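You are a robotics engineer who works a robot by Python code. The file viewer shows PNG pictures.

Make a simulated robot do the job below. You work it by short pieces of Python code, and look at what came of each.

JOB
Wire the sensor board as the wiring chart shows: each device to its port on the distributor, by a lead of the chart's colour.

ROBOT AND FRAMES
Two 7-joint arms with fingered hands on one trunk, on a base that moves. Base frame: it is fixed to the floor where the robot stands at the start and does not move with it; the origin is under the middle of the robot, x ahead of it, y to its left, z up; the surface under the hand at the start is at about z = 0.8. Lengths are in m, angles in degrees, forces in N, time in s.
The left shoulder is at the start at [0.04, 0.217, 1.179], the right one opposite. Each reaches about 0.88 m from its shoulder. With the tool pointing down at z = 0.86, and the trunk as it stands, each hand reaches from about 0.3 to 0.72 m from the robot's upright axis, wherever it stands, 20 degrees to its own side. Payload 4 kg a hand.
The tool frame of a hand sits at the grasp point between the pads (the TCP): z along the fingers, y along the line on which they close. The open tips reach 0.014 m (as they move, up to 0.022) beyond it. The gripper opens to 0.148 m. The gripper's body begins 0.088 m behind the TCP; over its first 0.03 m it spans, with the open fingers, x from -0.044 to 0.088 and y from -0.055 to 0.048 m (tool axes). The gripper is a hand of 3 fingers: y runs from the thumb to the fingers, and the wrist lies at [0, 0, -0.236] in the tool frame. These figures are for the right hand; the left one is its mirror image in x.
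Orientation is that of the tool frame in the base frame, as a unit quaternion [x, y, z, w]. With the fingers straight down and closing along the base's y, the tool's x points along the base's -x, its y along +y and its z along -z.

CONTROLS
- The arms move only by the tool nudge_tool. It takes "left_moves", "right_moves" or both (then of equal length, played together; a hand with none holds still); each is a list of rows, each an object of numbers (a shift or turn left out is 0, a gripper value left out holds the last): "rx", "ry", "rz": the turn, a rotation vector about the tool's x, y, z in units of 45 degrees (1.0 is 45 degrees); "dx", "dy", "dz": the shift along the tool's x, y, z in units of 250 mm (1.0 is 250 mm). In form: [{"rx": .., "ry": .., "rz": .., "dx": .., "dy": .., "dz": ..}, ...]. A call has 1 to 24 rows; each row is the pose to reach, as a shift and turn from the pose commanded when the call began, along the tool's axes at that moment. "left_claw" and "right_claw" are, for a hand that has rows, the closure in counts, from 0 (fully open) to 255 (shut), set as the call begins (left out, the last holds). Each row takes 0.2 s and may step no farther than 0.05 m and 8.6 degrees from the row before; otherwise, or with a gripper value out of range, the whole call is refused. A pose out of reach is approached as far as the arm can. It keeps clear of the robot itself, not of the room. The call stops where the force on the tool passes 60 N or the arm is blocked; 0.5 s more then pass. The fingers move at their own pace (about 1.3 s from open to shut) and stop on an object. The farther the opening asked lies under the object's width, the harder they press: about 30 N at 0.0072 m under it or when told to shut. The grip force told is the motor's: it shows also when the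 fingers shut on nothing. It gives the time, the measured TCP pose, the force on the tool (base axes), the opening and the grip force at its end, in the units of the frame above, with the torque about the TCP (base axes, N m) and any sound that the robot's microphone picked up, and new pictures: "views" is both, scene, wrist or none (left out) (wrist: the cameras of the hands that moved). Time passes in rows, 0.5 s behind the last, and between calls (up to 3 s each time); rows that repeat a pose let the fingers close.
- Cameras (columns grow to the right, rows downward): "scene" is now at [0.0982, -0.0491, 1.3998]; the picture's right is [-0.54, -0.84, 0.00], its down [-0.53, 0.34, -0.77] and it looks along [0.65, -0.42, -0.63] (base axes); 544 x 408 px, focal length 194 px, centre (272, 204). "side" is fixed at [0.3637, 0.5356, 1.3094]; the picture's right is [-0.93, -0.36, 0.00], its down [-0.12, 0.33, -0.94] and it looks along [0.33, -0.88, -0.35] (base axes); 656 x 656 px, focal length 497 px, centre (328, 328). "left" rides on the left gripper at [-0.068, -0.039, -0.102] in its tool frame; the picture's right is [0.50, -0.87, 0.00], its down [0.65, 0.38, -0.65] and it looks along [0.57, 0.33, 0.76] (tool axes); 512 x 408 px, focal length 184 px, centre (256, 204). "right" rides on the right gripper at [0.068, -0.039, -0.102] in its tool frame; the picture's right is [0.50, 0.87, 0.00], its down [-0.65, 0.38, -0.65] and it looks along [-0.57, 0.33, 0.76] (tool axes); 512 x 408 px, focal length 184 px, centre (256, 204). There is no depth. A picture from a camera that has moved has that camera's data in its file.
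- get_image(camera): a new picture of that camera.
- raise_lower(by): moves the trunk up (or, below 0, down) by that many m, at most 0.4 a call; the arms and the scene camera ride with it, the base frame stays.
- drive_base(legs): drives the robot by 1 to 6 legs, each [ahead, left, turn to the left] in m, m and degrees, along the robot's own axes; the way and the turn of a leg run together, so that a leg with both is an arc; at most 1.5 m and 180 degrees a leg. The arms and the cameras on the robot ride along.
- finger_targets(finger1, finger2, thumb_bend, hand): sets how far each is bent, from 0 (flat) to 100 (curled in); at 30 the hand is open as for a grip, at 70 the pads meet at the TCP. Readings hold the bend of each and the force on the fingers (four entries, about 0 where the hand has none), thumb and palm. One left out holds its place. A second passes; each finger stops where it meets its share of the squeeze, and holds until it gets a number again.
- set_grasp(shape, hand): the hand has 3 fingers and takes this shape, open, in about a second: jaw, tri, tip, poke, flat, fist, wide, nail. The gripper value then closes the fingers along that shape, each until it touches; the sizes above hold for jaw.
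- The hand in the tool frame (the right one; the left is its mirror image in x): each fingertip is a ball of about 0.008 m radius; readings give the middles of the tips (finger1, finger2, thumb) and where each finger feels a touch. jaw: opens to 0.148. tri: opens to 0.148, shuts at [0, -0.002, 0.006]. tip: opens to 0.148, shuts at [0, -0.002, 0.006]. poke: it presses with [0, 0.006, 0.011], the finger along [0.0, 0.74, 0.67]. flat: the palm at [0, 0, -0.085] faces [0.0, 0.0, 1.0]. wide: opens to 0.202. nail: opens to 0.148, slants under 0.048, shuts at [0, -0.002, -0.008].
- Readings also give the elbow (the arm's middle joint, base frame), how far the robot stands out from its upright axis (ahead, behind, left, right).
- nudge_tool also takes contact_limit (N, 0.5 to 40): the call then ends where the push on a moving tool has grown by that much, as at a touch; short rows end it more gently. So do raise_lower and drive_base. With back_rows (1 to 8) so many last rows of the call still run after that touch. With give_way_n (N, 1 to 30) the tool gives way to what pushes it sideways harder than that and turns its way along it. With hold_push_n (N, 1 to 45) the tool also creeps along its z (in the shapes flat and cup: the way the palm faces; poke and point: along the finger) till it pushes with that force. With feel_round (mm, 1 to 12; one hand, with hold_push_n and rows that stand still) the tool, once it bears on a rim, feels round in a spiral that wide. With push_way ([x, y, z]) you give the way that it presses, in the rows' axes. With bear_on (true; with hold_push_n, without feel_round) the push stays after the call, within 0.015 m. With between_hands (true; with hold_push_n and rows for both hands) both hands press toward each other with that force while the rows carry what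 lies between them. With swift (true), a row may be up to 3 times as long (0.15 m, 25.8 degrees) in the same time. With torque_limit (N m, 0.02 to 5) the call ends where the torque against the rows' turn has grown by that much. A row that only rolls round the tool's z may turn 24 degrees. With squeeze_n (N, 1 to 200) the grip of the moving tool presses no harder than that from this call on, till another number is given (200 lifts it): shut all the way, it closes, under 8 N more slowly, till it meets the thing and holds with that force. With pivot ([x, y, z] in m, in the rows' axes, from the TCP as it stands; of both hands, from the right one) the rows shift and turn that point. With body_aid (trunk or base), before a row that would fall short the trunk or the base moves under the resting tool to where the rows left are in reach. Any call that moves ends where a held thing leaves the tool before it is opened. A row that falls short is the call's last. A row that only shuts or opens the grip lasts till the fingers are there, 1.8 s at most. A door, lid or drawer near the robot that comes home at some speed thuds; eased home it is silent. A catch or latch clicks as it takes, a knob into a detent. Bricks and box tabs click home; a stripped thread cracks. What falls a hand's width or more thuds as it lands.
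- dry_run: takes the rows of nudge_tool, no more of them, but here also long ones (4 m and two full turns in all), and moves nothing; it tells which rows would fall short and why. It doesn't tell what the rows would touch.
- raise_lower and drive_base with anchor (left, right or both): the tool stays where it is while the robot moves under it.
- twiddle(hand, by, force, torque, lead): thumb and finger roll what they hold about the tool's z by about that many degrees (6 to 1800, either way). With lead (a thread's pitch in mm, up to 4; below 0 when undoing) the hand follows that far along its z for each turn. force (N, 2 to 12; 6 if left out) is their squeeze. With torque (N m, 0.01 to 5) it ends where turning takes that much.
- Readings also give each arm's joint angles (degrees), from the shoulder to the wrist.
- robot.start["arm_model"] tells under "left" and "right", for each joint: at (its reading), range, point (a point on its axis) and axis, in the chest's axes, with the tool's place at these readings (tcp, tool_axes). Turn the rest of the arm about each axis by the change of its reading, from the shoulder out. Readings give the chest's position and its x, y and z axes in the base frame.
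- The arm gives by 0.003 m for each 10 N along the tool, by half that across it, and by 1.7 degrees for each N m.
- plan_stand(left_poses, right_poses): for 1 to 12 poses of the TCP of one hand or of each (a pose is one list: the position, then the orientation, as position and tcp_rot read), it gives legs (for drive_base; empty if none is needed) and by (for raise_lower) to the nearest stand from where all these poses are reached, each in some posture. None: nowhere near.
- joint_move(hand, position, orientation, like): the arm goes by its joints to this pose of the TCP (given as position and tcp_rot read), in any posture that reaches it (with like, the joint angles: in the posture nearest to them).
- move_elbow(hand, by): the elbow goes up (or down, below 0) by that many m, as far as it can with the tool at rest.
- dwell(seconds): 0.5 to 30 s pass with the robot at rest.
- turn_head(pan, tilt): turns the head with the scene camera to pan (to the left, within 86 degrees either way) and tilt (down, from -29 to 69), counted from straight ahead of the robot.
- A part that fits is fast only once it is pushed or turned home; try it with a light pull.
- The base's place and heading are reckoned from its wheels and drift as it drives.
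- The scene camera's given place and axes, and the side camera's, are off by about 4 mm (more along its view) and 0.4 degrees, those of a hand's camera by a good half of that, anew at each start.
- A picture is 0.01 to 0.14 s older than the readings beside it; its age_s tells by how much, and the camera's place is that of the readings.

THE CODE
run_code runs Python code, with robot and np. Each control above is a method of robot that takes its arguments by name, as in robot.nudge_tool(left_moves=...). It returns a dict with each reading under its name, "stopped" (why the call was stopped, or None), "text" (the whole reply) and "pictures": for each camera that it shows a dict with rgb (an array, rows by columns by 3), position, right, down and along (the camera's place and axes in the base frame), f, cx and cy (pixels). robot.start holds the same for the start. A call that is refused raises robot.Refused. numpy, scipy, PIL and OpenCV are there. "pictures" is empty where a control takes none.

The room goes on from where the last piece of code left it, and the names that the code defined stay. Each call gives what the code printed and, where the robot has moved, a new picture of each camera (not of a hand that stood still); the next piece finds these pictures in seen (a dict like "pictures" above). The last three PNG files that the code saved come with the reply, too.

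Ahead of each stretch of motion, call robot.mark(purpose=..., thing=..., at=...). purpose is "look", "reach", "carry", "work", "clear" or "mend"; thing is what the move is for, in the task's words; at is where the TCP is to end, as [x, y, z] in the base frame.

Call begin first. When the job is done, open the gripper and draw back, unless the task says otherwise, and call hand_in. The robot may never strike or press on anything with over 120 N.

Request:
begin()

```text
The code runs in /workdir/runs/start0.
clock: 0.0
left_position: [0.4515, -0.0342, 1.2277]
left_tcp_rot: [0.0, 1.0, 0.001, 0.0]
left_force: [0.1, 0.5, -0.8]
left_torque: [0.03, -0.01, 0.0]
left_width: 0.1478
left_grasp_force: 0.0
left_shape: jaw
left_bend: [30.0, 30.0, 30.0]
left_finger forces: [0.0, 0.1, 0.1, 0.1, 0.1, 0.0]
left_fingertips: [[-0.0711, 0.0407, 0.0061], [0.0708, 0.0414, 0.0059], [0.0001, -0.0816, 0.0057]]
left_joint angles: [126.0, 4.6, -91.5, 72.9, -100.7, 126.5, -63.4]
left_elbow: [0.3412, 0.2149, 1.394]
right_position: [0.3674, -0.4122, 1.2288]
right_tcp_rot: [-0.001, 1.0, 0.001, 0.0]
right_force: [1.3, 0.0, -0.3]
right_torque: [0.04, -0.01, 0.01]
right_width: 0.1479
right_grasp_force: 0.2
right_shape: jaw
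right_bend: [30.0, 30.0, 30.0]
right_finger forces: [0.0, 0.0, 0.0, 0.0, 0.0, 0.0]
right_fingertips: [[0.0706, 0.041, 0.006], [-0.0709, 0.0409, 0.0062], [-0.0003, -0.0817, 0.0053]]
right_joint angles: [-6.3, 131.9, 21.1, 97.6, -85.5, 115.5, 71.3]
right_elbow: [0.0945, -0.4814, 1.428]
trunk travel left (down, up): [-0.35, 0.156]
robot x, y, heading: [0.0018, 0.0004, -0.1]
stands out: [0.546, 0.276, 0.281, 0.562]
chest position: [0.0035, -0.002, 1.1789]
chest axes: [[1.0, 0.0, -0.0037], [0.0, 1.0, 0.0018], [0.0037, -0.0018, 1.0]]
head pan, tilt: [-32.5, 39.0]
at 0 s; pictures: scene, right, left, side
```

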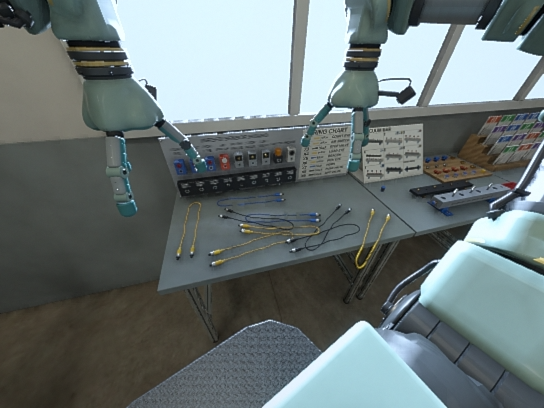

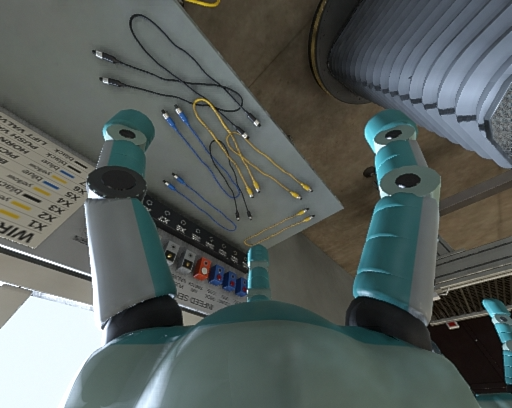

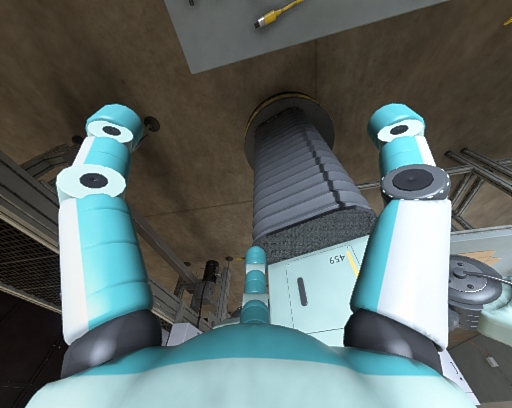

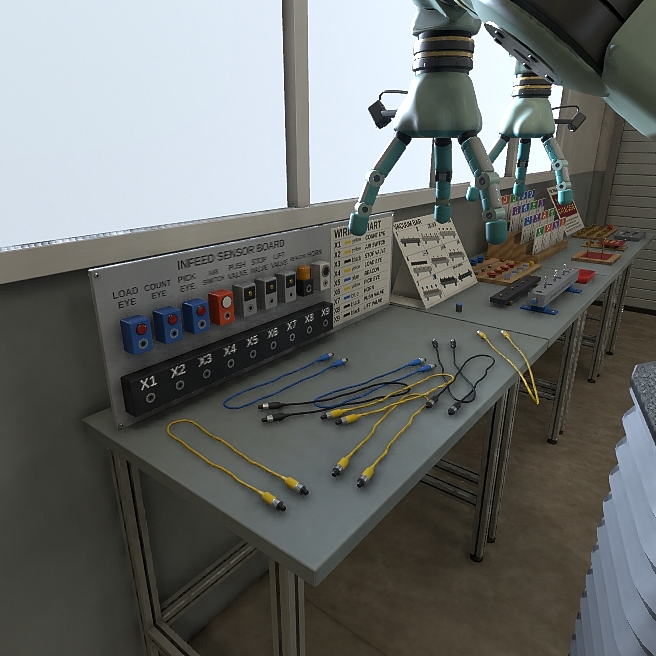

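```python
from PIL import Image
import cv2, os, json
print(robot.start.keys())
print(robot.start['arm_model'])
P=robot.start['pictures']
for k,v in P.items():
    print(k,{a:b for a,b in v.items() if a!='rgb'})
def crop(pic,box,s,name):
    im=Image.fromarray(pic['rgb'] if isinstance(pic,dict) else pic).crop(box)
    im=im.resize((int(im.width*s),int(im.height*s)),Image.LANCZOS)
    im.save(name)
crop(P['side'],(80,200,420,440),4,'a.png')
crop(P['side'],(140,310,560,530),3.5,'b.png')
crop(P['scene'],(150,110,420,300),5,'c.png')
```

```text
dict_keys(['stopped', 'text', 'clock', 'left_position', 'left_tcp_rot', 'left_force', 'left_torque', 'left_width', 'left_grasp_force', 'left_shape', 'left_bend', 'left_finger forces', 'left_fingertips', 'left_joint angles', 'left_elbow', 'right_position', 'right_tcp_rot', 'right_force', 'right_torque', 'right_width', 'right_grasp_force', 'right_shape', 'right_bend', 'right_finger forces', 'right_fingertips', 'right_joint angles', 'right_elbow', 'trunk travel left (down, up)', 'robot x, y, heading', 'stands out', 'chest position', 'chest axes', 'head pan, tilt', 'pictures', 'arm_model'])
{'left': {'at': [125.98, 4.62, -91.46, 72.92, -100.66, 126.5, -63.45], 'range': [[-66.0, 170.0], [-23.0, 147.0], [-147.0, 147.0], [2.0, 144.0], [-164.0, 164.0], [-164.0, 164.0], [-172.0, 172.0]], 'point': [[0.0357, 0.1486, 0.0007], [0.0357, 0.2187, 0.0006], [0.1238, 0.2277, 0.065], [0.3319, 0.2186, 0.2163], [0.3821, 0.1472, 0.2508], [0.4412, -0.0281, 0.2887], [0.4415, -0.0283, 0.2337]], 'axis': [[0.0, -1.0, 0.0018], [-0.5905, 0.0015, 0.807], [-0.8044, -0.0817, -0.5884], [0.5886, 0.0238, -0.808], [-0.3128, 0.9284, -0.2005], [0.3836, 0.7761, 0.5006], [-0.0066, 0.0028, 1.0]], 'slides': [False, False, False, False, False, False, False], 'tcp': [0.4427, -0.0288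, 0.053], 'tool_axes': [[-1.0, -0.0003, -0.0066], [-0.0002, 1.0, -0.0028], [0.0066, -0.0028, -1.0]]}, 'right': {'at': [-6.3, 131.9, 21.14, 97.59, -85.55, 115.54, 71.33], 'range': [[-66.0, 170.0], [-23.0, 147.0], [-147.0, 147.0], [2.0, 144.0], [-164.0, 164.0], [-164.0, 164.0], [-172.0, 172.0]], 'point': [[0.0357, -0.1442, 0.0012], [0.0357, -0.2144, 0.0014], [0.0434, -0.2958, 0.0743], [0.0903, -0.4785, 0.2494], [0.1796, -0.4697, 0.2769], [0.3568, -0.406, 0.2916], [0.3572, -0.4062, 0.2366]], 'axis': [[0.0, -1.0, 0.0018], [-0.9944, 0.0002, 0.1061], [0.0709, -0.7431, 0.6655], [-0.285, 0.6242, 0.7274], [0.9382, 0.3372, 0.0781], [0.2804, 0.819, -0.5005], [0.0064, -0.0026, -1.0]], 'slides': [False, False, False, False, False, False, False], 'tcp': [0.3583, -0.4067, 0.056], 'tool_axes': [[-1.0, 0.0001, -0.0064], [0.0001, 1.0, -0.0026], [0.0064, -0.0026, -1.0]]}}
scene {'position': array([ 0.0982, -0.0491,  1.3998]), 'right': array([-5.372e-01, -8.434e-01,  4.000e-04]), 'down': array([-0.5341,  0.3398, -0.7741]), 'along': array([ 0.6528, -0.4161, -0.6331]), 'f': 194.1, 'cx': 272.0, 'cy': 204.0, 'age_s': 0.023}
right {'position': array([ 0.2987, -0.4509,  1.3323]), 'right': array([-0.4991,  0.8666,  0.0022]), 'down': array([0.6561, 0.3762, 0.6542]), 'along': array([ 0.566 ,  0.328 , -0.7564]), 'f': 183.8, 'cx': 256.0, 'cy': 204.0, 'age_s': 0.024}
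left {'position': array([ 0.5202, -0.0739,  1.3297]), 'right': array([-5.008e-01, -8.656e-01, -4.000e-04]), 'down': array([-0.6542,  0.3782,  0.655 ]), 'along': array([-0.5668,  0.3283, -0.7556]), 'f': 183.8, 'cx': 256.0, 'cy': 204.0, 'age_s': 0.038}
side {'position': array([0.3637, 0.5356, 1.3094]), 'right': array([-0.9339, -0.3574,  0.    ]), 'down': array([-0.1249,  0.3262, -0.937 ]), 'along': array([ 0.3349, -0.8751, -0.3493]), 'f': 497.1, 'cx': 328.0, 'cy': 328.0, 'age_s': 0.076}
at 0 s; pictures: a.png, b.png, c.png
```

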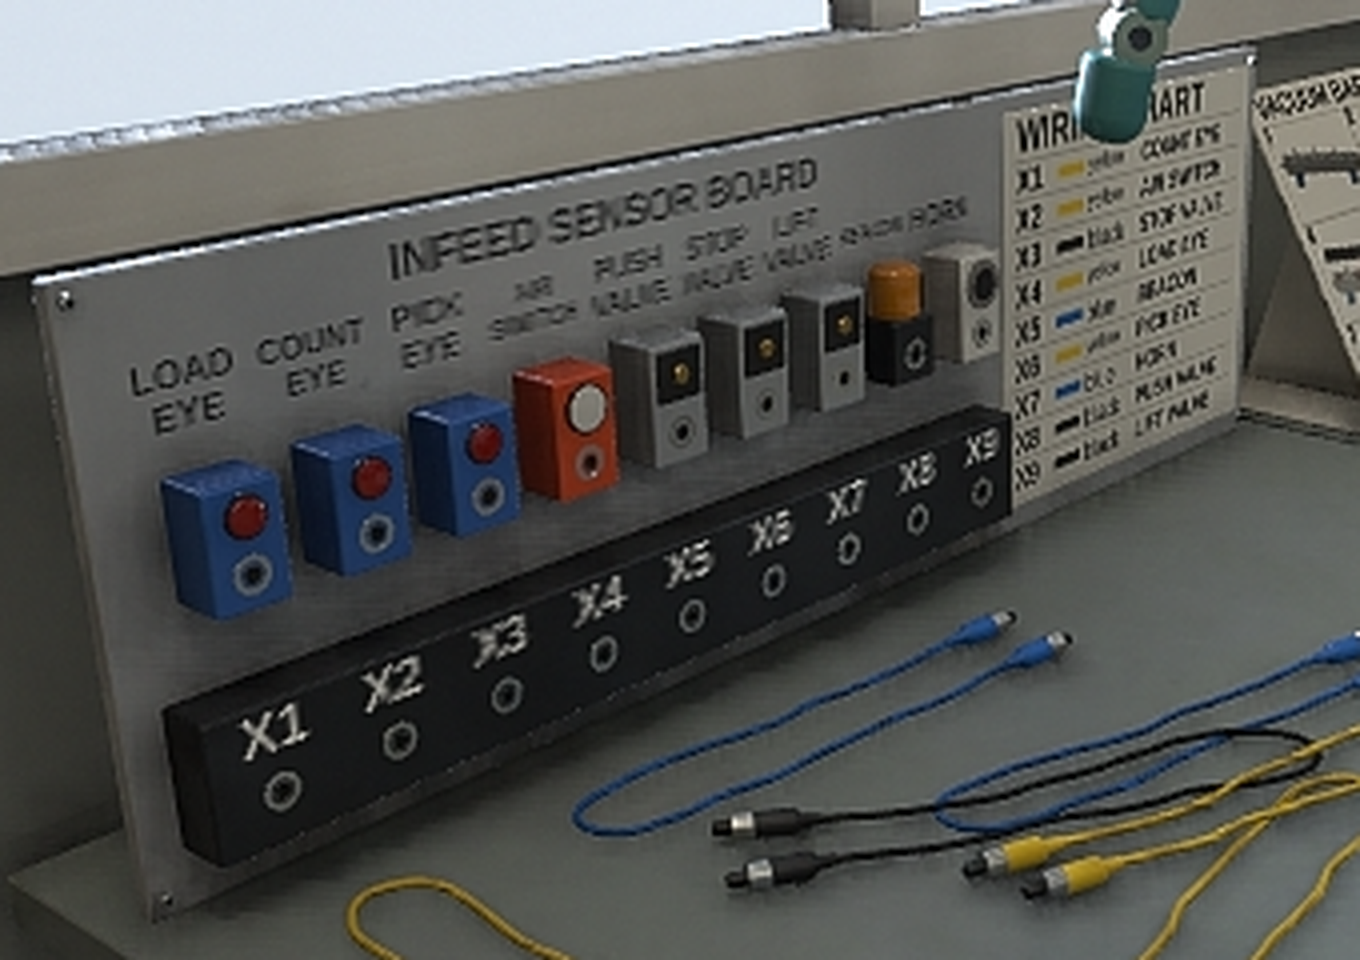

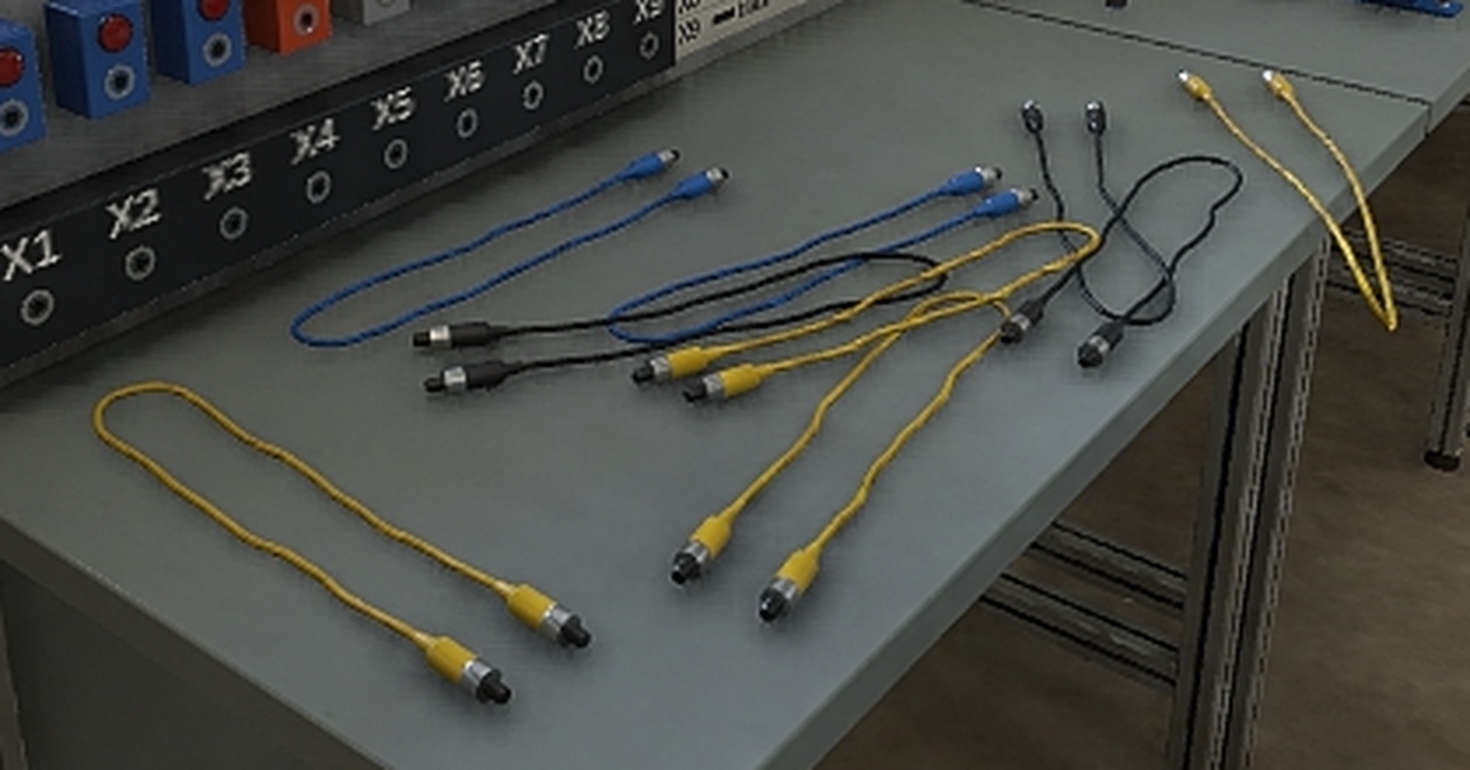

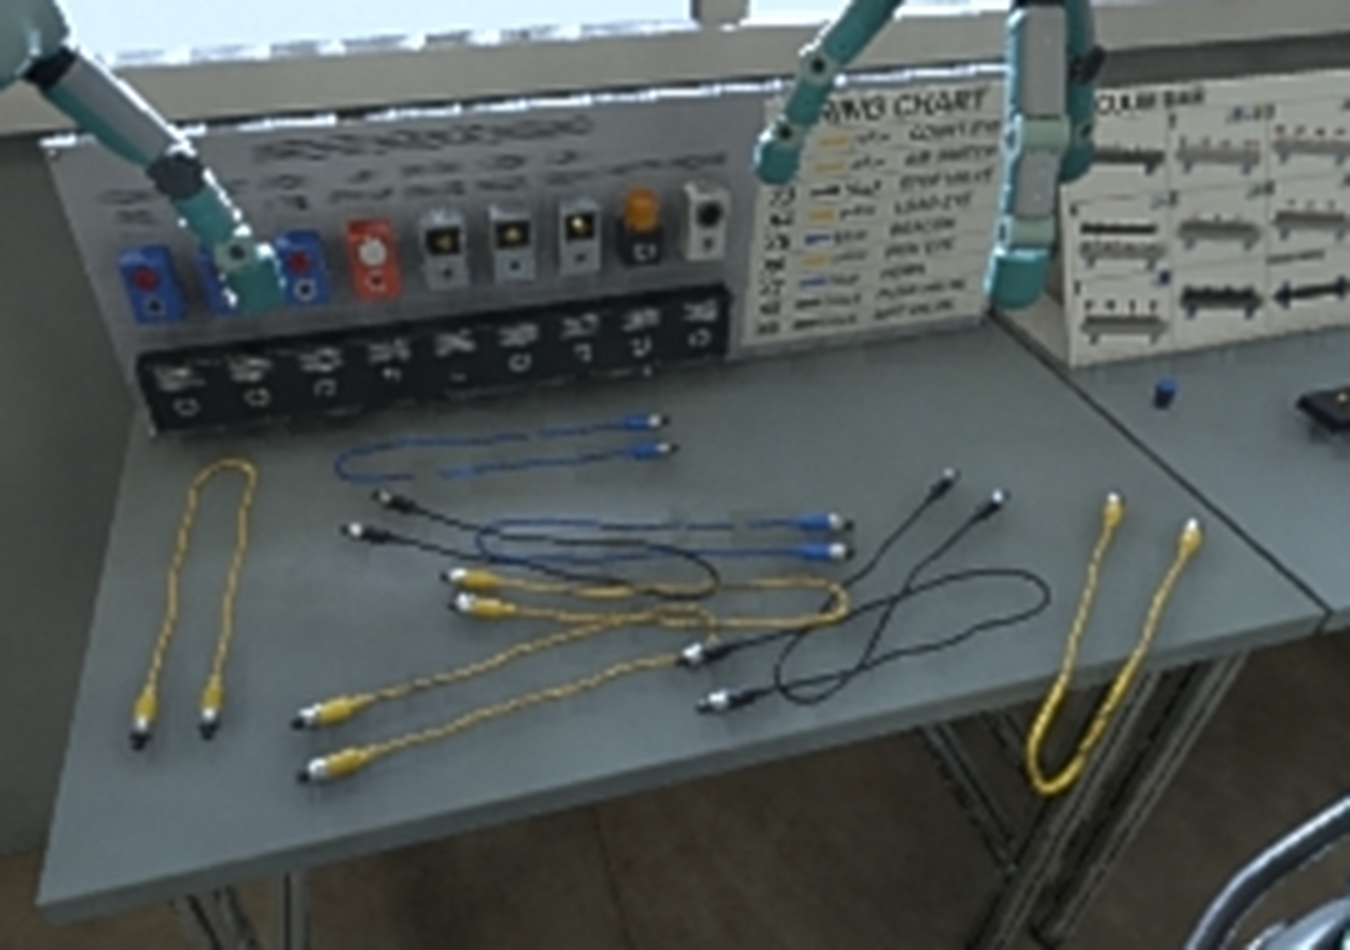

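```python
ims=[robot.get_image(camera='side') for i in range(3)]
print(ims[0].keys())
ims=[i['pictures']['side']['rgb'].astype(float) for i in ims]
print(np.abs(ims[0]-ims[1]).mean(), np.abs(ims[0]-P['side']['rgb']).mean())
crop(P['side'],(320,205,410,335),9,'a.png')
crop(P['right'],(0,0,350,320),4,'b.png')
crop(P['side'],(100,230,350,430),6,'c.png')
```

```text
dict_keys(['stopped', 'text', 'taken', 'pictures'])
0.7948238895498712 0.7952963885583978
at 0 s; pictures: a.png, b.png, c.png
```

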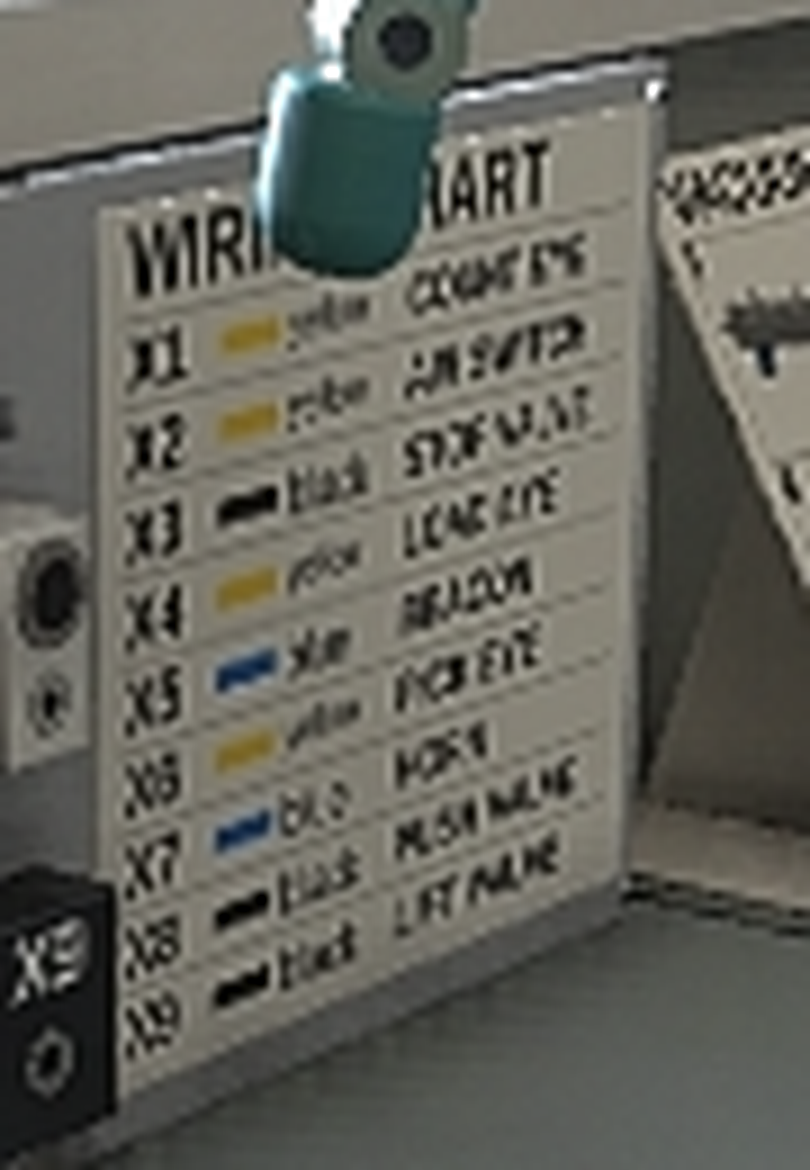

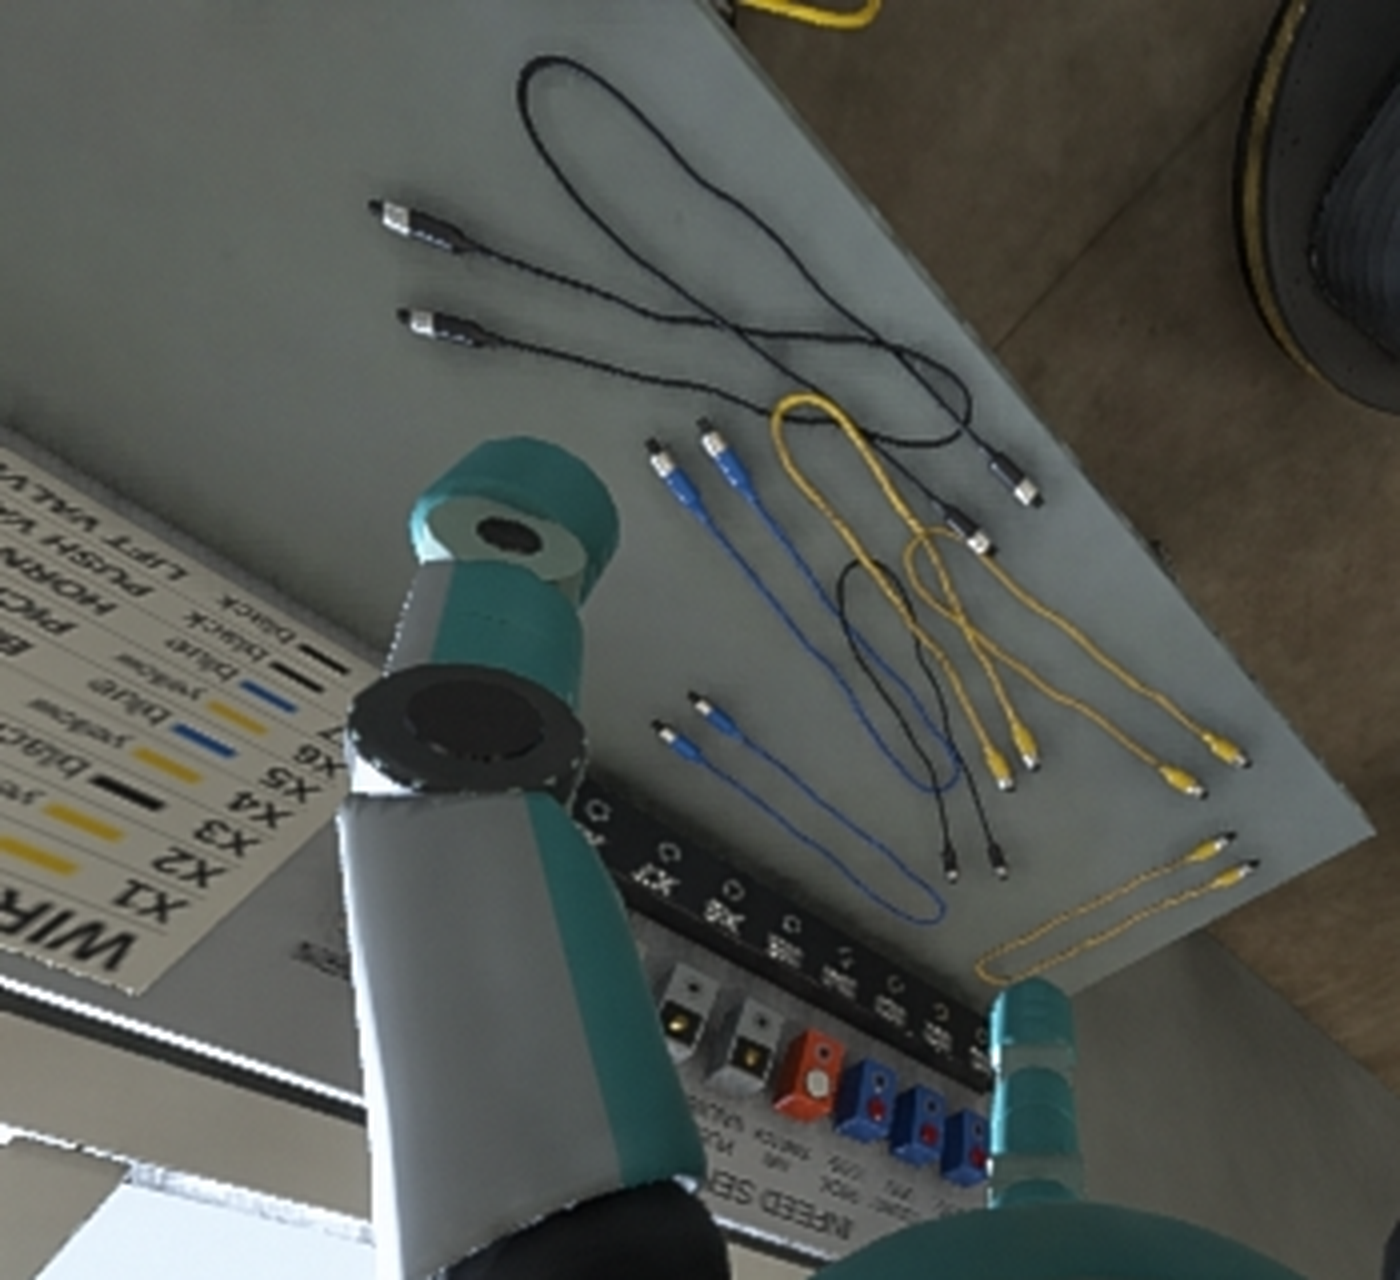

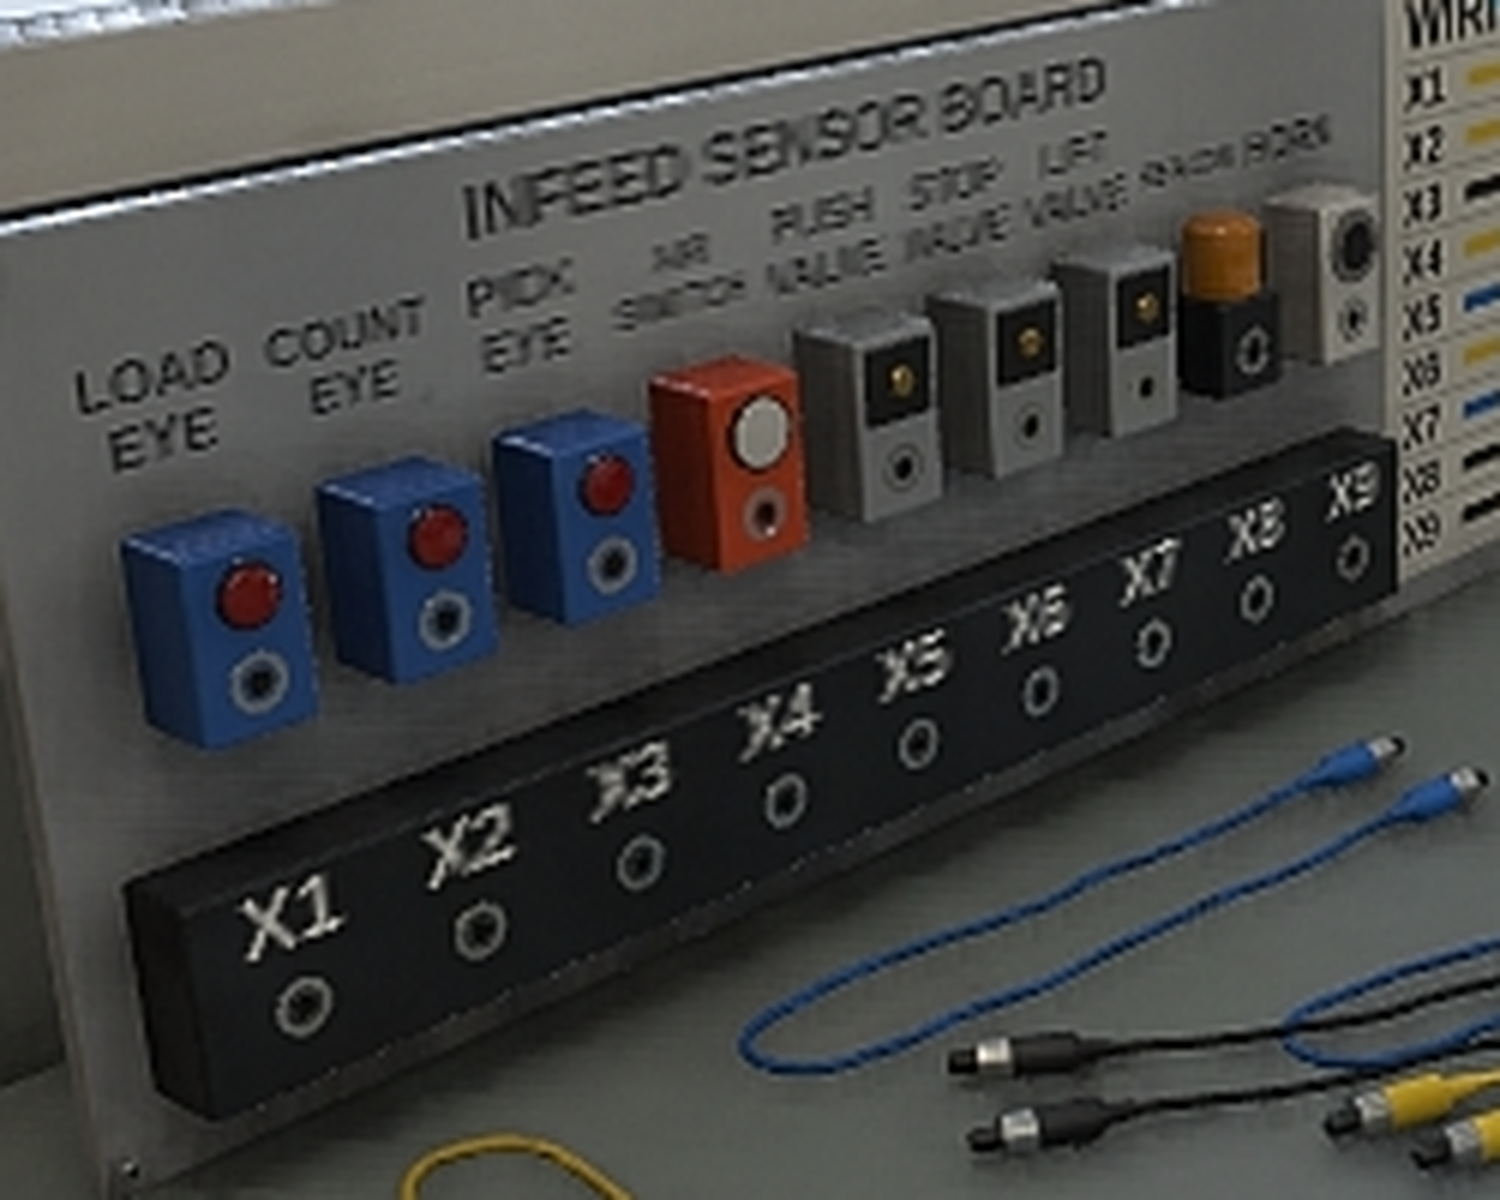

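```python
from scipy.spatial.transform import Rotation as Rot
from scipy.optimize import least_squares
np.set_printoptions(precision=4,suppress=True,linewidth=160)
def ray(c,uv):
    d=c['along']+c['right']*(uv[0]-c['cx'])/c['f']+c['down']*(uv[1]-c['cy'])/c['f']
    return np.array(c['position']),d/np.linalg.norm(d)
def proj(c,p):
    d=np.asarray(p)-c['position']
    z=d@c['along']
    return np.stack([c['cx']+c['f']*(d@c['right'])/z,c['cy']+c['f']*(d@c['down'])/z],-1)
def tri(obs):
    A=np.zeros((3,3));b=np.zeros(3)
    for c,uv in obs:
        o,d=ray(c,uv);M=np.eye(3)-np.outer(d,d);A+=M;b+=M@o
    p=np.linalg.solve(A,b)
    r=least_squares(lambda p:np.concatenate([proj(c,p)-uv for c,uv in obs]),p)
    return r.x,r.fun
def onz(c,uv,z):
    o,d=ray(c,uv);return o+d*(z-o[2])/d[2]
def un(xy,o,s): return np.array(o)+np.array(xy)/s
sd={'X1':(304,1005),'X2':(480,929),'X3':(640,862),'X4':(786,800),'X5':(918,743),'X6':(1041,691),'X7':(1153,643),'X8':(1257,598),'X9':(1352,557),
'LOAD':(260,682),'COUNT':(446,620),'PICK':(613,565),'AIR':(764,513),'PUSH':(903,466),'STOP':(1030,425),'LIFT':(1146,386),'BEACON':(1253,351),'HORN':(1353,318)}
sc={'X1':(187,405),'X2':(259,396),'X3':(326,387),'X6':(520,361),'X7':(583,353),'X8':(642,344),'X9':(700,337),'LOAD':(155,305),'PICK':(305,289),'AIR':(377,281),'PUSH':(448,273),'STOP':(515,266),'LIFT':(581,258),'BEACON':(645,251),'HORN':(708,244)}
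rt={'X8':(597,810),'X7':(668,852),'X6':(733,889),'X5':(792,923),'X4':(845,955),'X3':(895,984),'X2':(940,1012),'STOP':(693,988),'PUSH':(762,1021),'AIR':(824,1052),'PICK':(879,1080),'COUNT':(929,1105),'LOAD':(975,1127)}
S0={}
for k in sd:
    obs=[(P['side'],un(sd[k],(100,230),6))]
    if k in sc: obs.append((P['scene'],un(sc[k],(150,110),5)))
    if k in rt: obs.append((P['right'],un(rt[k],(0,0),4)))
    p,r=tri(obs);S0[k]=p;print(k,p,r.round(1))
# table corner
print(tri([(P['side'],(315,571)),(P['scene'],un((38,906),(150,110),5)),(P['right'],un((1377,831),(0,0),4))]))
```

```text
X1 [ 0.9683 -0.1173  0.8615] [ 0.3  0.6 -0.3 -1.7]
X2 [ 0.9503 -0.1821  0.8597] [ 0.4  0.9 -0.2 -1.9 -0.1  0.5]
X3 [ 0.9303 -0.2445  0.859 ] [ 0.5  1.   0.1 -1.9  0.   0.8]
X4 [ 0.912  -0.3093  0.8591] [ 0.3  0.5 -0.4  1. ]
X5 [ 0.8923 -0.3719  0.8589] [ 0.4  0.6 -0.4  1.2]
X6 [ 0.8715 -0.434   0.8576] [ 0.5  1.3  0.5 -2.1  0.1  0.9]
X7 [ 0.8524 -0.4979  0.857 ] [ 0.6  1.3  0.3 -2.2  0.1  0.7]
X8 [ 0.8327 -0.5613  0.8567] [ 0.6  1.4  0.6 -2.1  0.1  0.8]
X9 [ 0.8096 -0.614   0.8614] [ 0.5  1.  -0.5 -2.3]
LOAD [ 0.9712 -0.1209  0.9678] [ 0.3  1.   0.2 -1.7  0.1  0.8]
COUNT [ 0.9518 -0.1841  0.9688] [ 0.2  0.4 -0.2  0.8]
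PICK [ 0.9306 -0.2451  0.968 ] [ 0.4  1.1  0.1 -2.   0.1  0.5]
AIR [ 0.9108 -0.3074  0.9681] [ 0.5  1.3 -0.  -2.2  0.   0.7]
PUSH [ 0.8912 -0.371   0.9678] [ 0.6  1.4 -0.1 -2.2 -0.   0.8]
STOP [ 0.8719 -0.4342  0.9672] [ 0.5  1.3  0.2 -2.4  0.1  0.5]
LIFT [ 0.8496 -0.4917  0.9695] [ 0.5  1.1 -0.5 -2.4]
BEACON [ 0.8298 -0.5536  0.9692] [ 0.5  1.2 -0.5 -2.5]
HORN [ 0.8098 -0.6162  0.9689] [ 0.6  1.2 -0.5 -2.5]
(array([0.5496, 0.0923, 0.8017]), array([ 0.9428,  0.9151,  0.0523, -1.936 , -0.5378,  1.8203]))
at 0 s; pictures: none, as the robot has not moved
```

```python
import time
ang=np.arctan2(-0.295,0.955)
N=np.array([np.cos(ang),np.sin(ang),0]);T=np.array([-N[1],N[0],0]);U=np.array([0,0,1.])
def topview(c,z,n0=0.42,n1=1.0,t0=-0.7,t1=0.3,res=0.0007,grid=True):
    ns=np.arange(n1,n0,-res);ts=np.arange(t1,t0,-res)
    G=ns[:,None,None]*N+ts[None,:,None]*T+z*U
    uv=proj(c,G)-0.5
    im=cv2.remap(np.ascontiguousarray(c['rgb']),uv[...,0].astype('f4'),uv[...,1].astype('f4'),cv2.INTER_CUBIC)
    if grid:
        for n in np.arange(np.ceil(n0*20)/20,n1,0.05):
            r=int(round((n1-n)/res));cv2.line(im,(0,r),(12,r),(255,0,0),1);cv2.putText(im,'%.2f'%n,(14,r+4),0,0.4,(255,60,60),1)
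        for t in np.arange(np.ceil(t0*20)/20,t1,0.05):
            r=int(round((t1-t)/res));cv2.line(im,(r,0),(r,12),(255,0,0),1);cv2.putText(im,'%.2f'%t,(r-16,24),0,0.4,(255,60,60),1)
    return im
for k,f in zip(['side','scene','right'],'abc'):
    Image.fromarray(topview(P[k],0.808)).save(f+'.png')
```

```text
at 0 s; pictures: a.png, b.png, c.png
```

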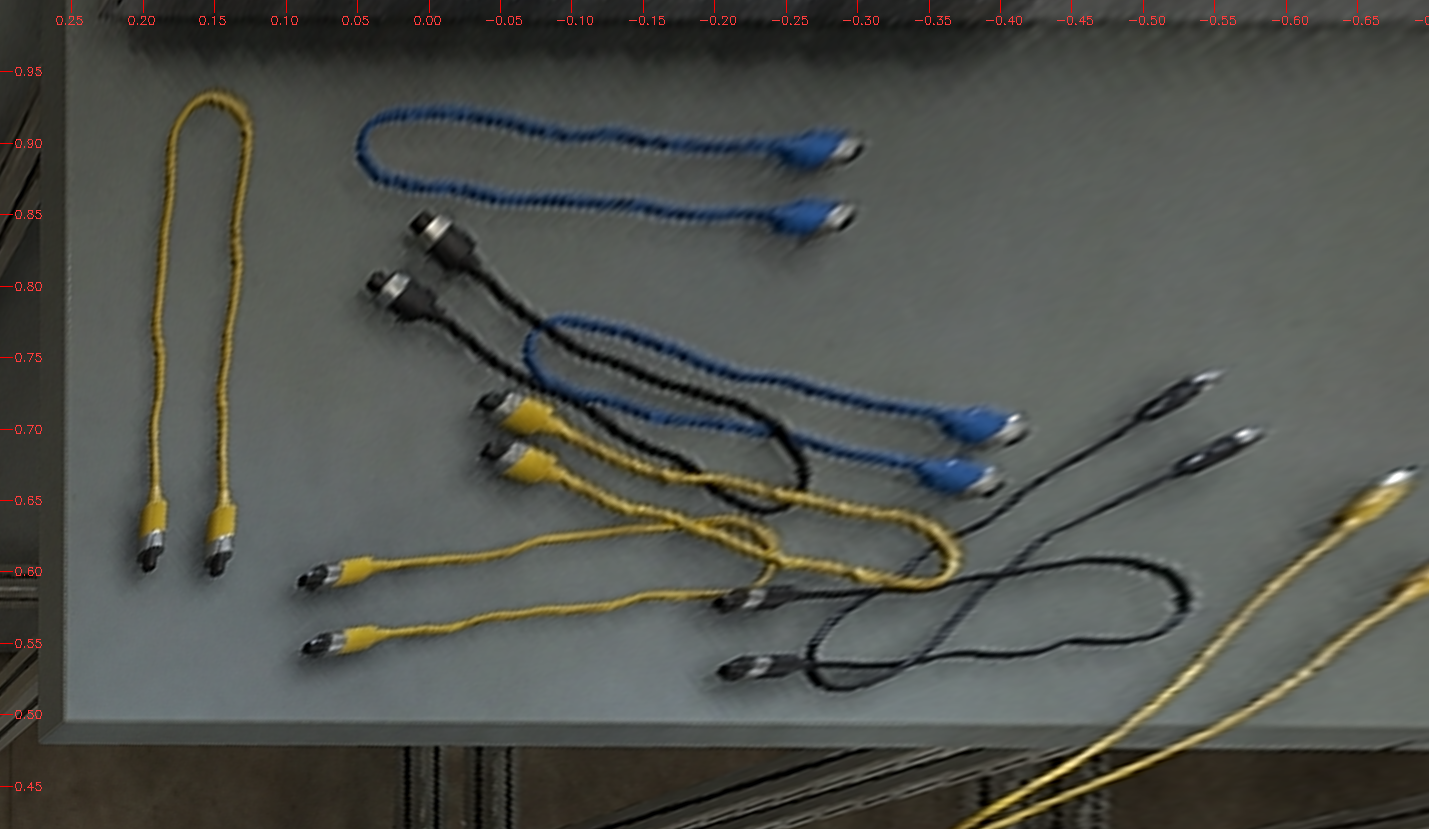

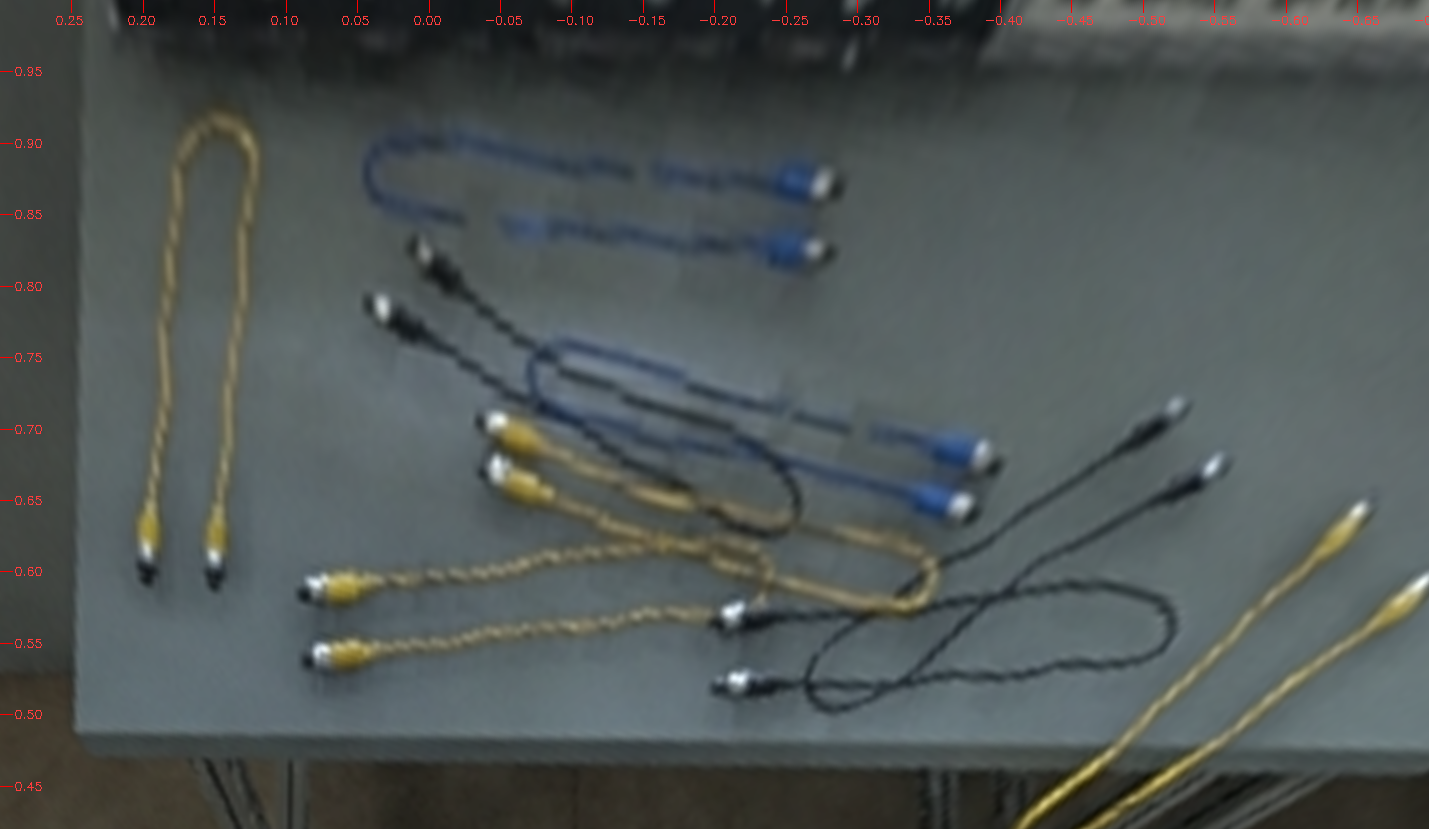

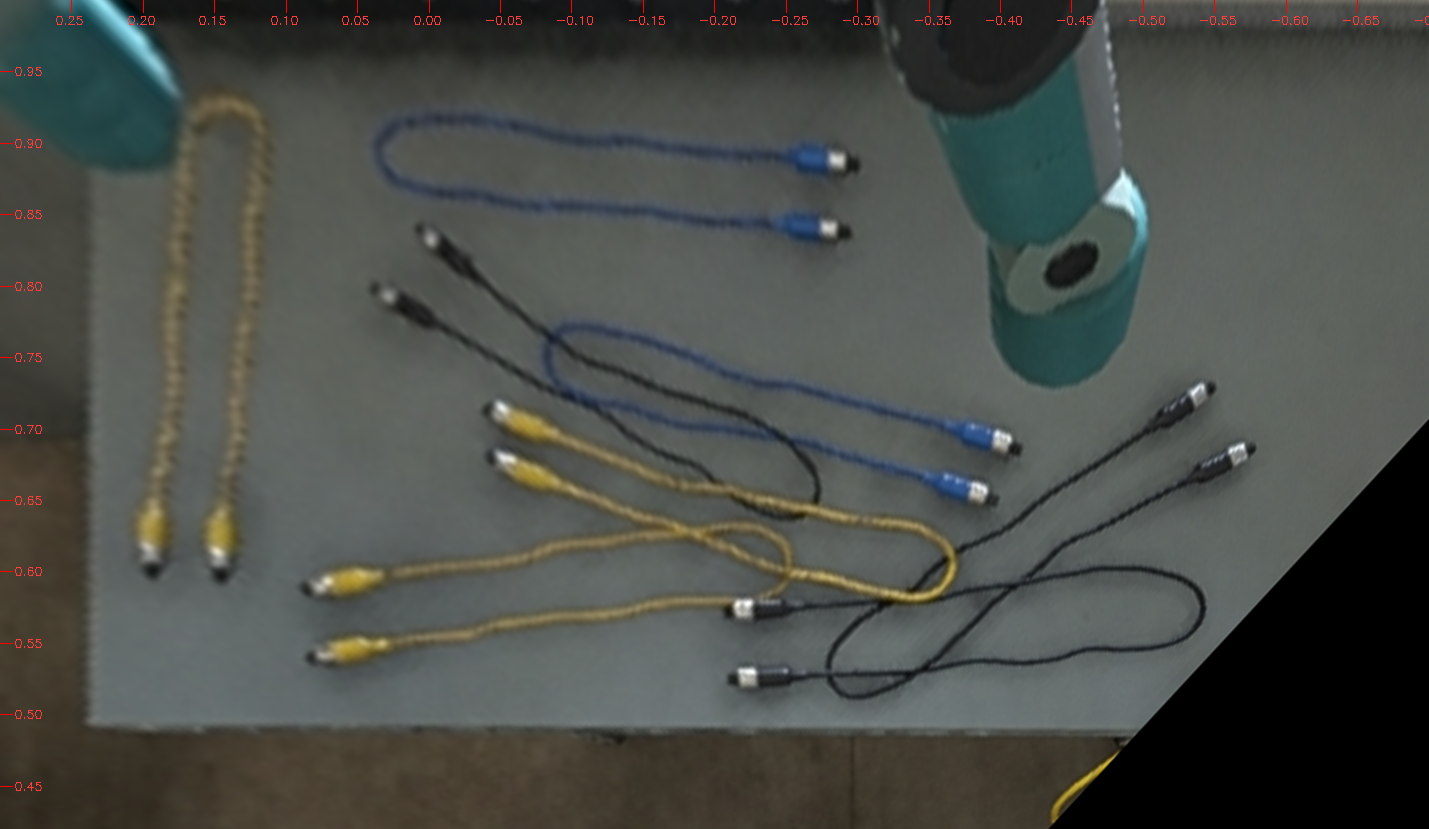

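```python
def avgpic(cam,n=4):
    ps=[robot.get_image(camera=cam)['pictures'][cam] for i in range(n)]
    p=dict(ps[0]);p['rgb']=np.mean([q['rgb'] for q in ps],0).round().astype('u1');return p
A0={k:avgpic(k) for k in ['side','scene','right','left']}
def gam(im,g=0.7): return (255*(im/255.)**g).astype('u1')
crop(gam(A0['side']['rgb']),(250,440,390,520),10,'a.png')
crop(gam(A0['side']['rgb']),(335,0,600,260),5,'b.png')
crop(gam(A0['side']['rgb']),(250,390,370,435),12,'c.png')
```

```text
at 0 s; pictures: a.png, b.png, c.png
```

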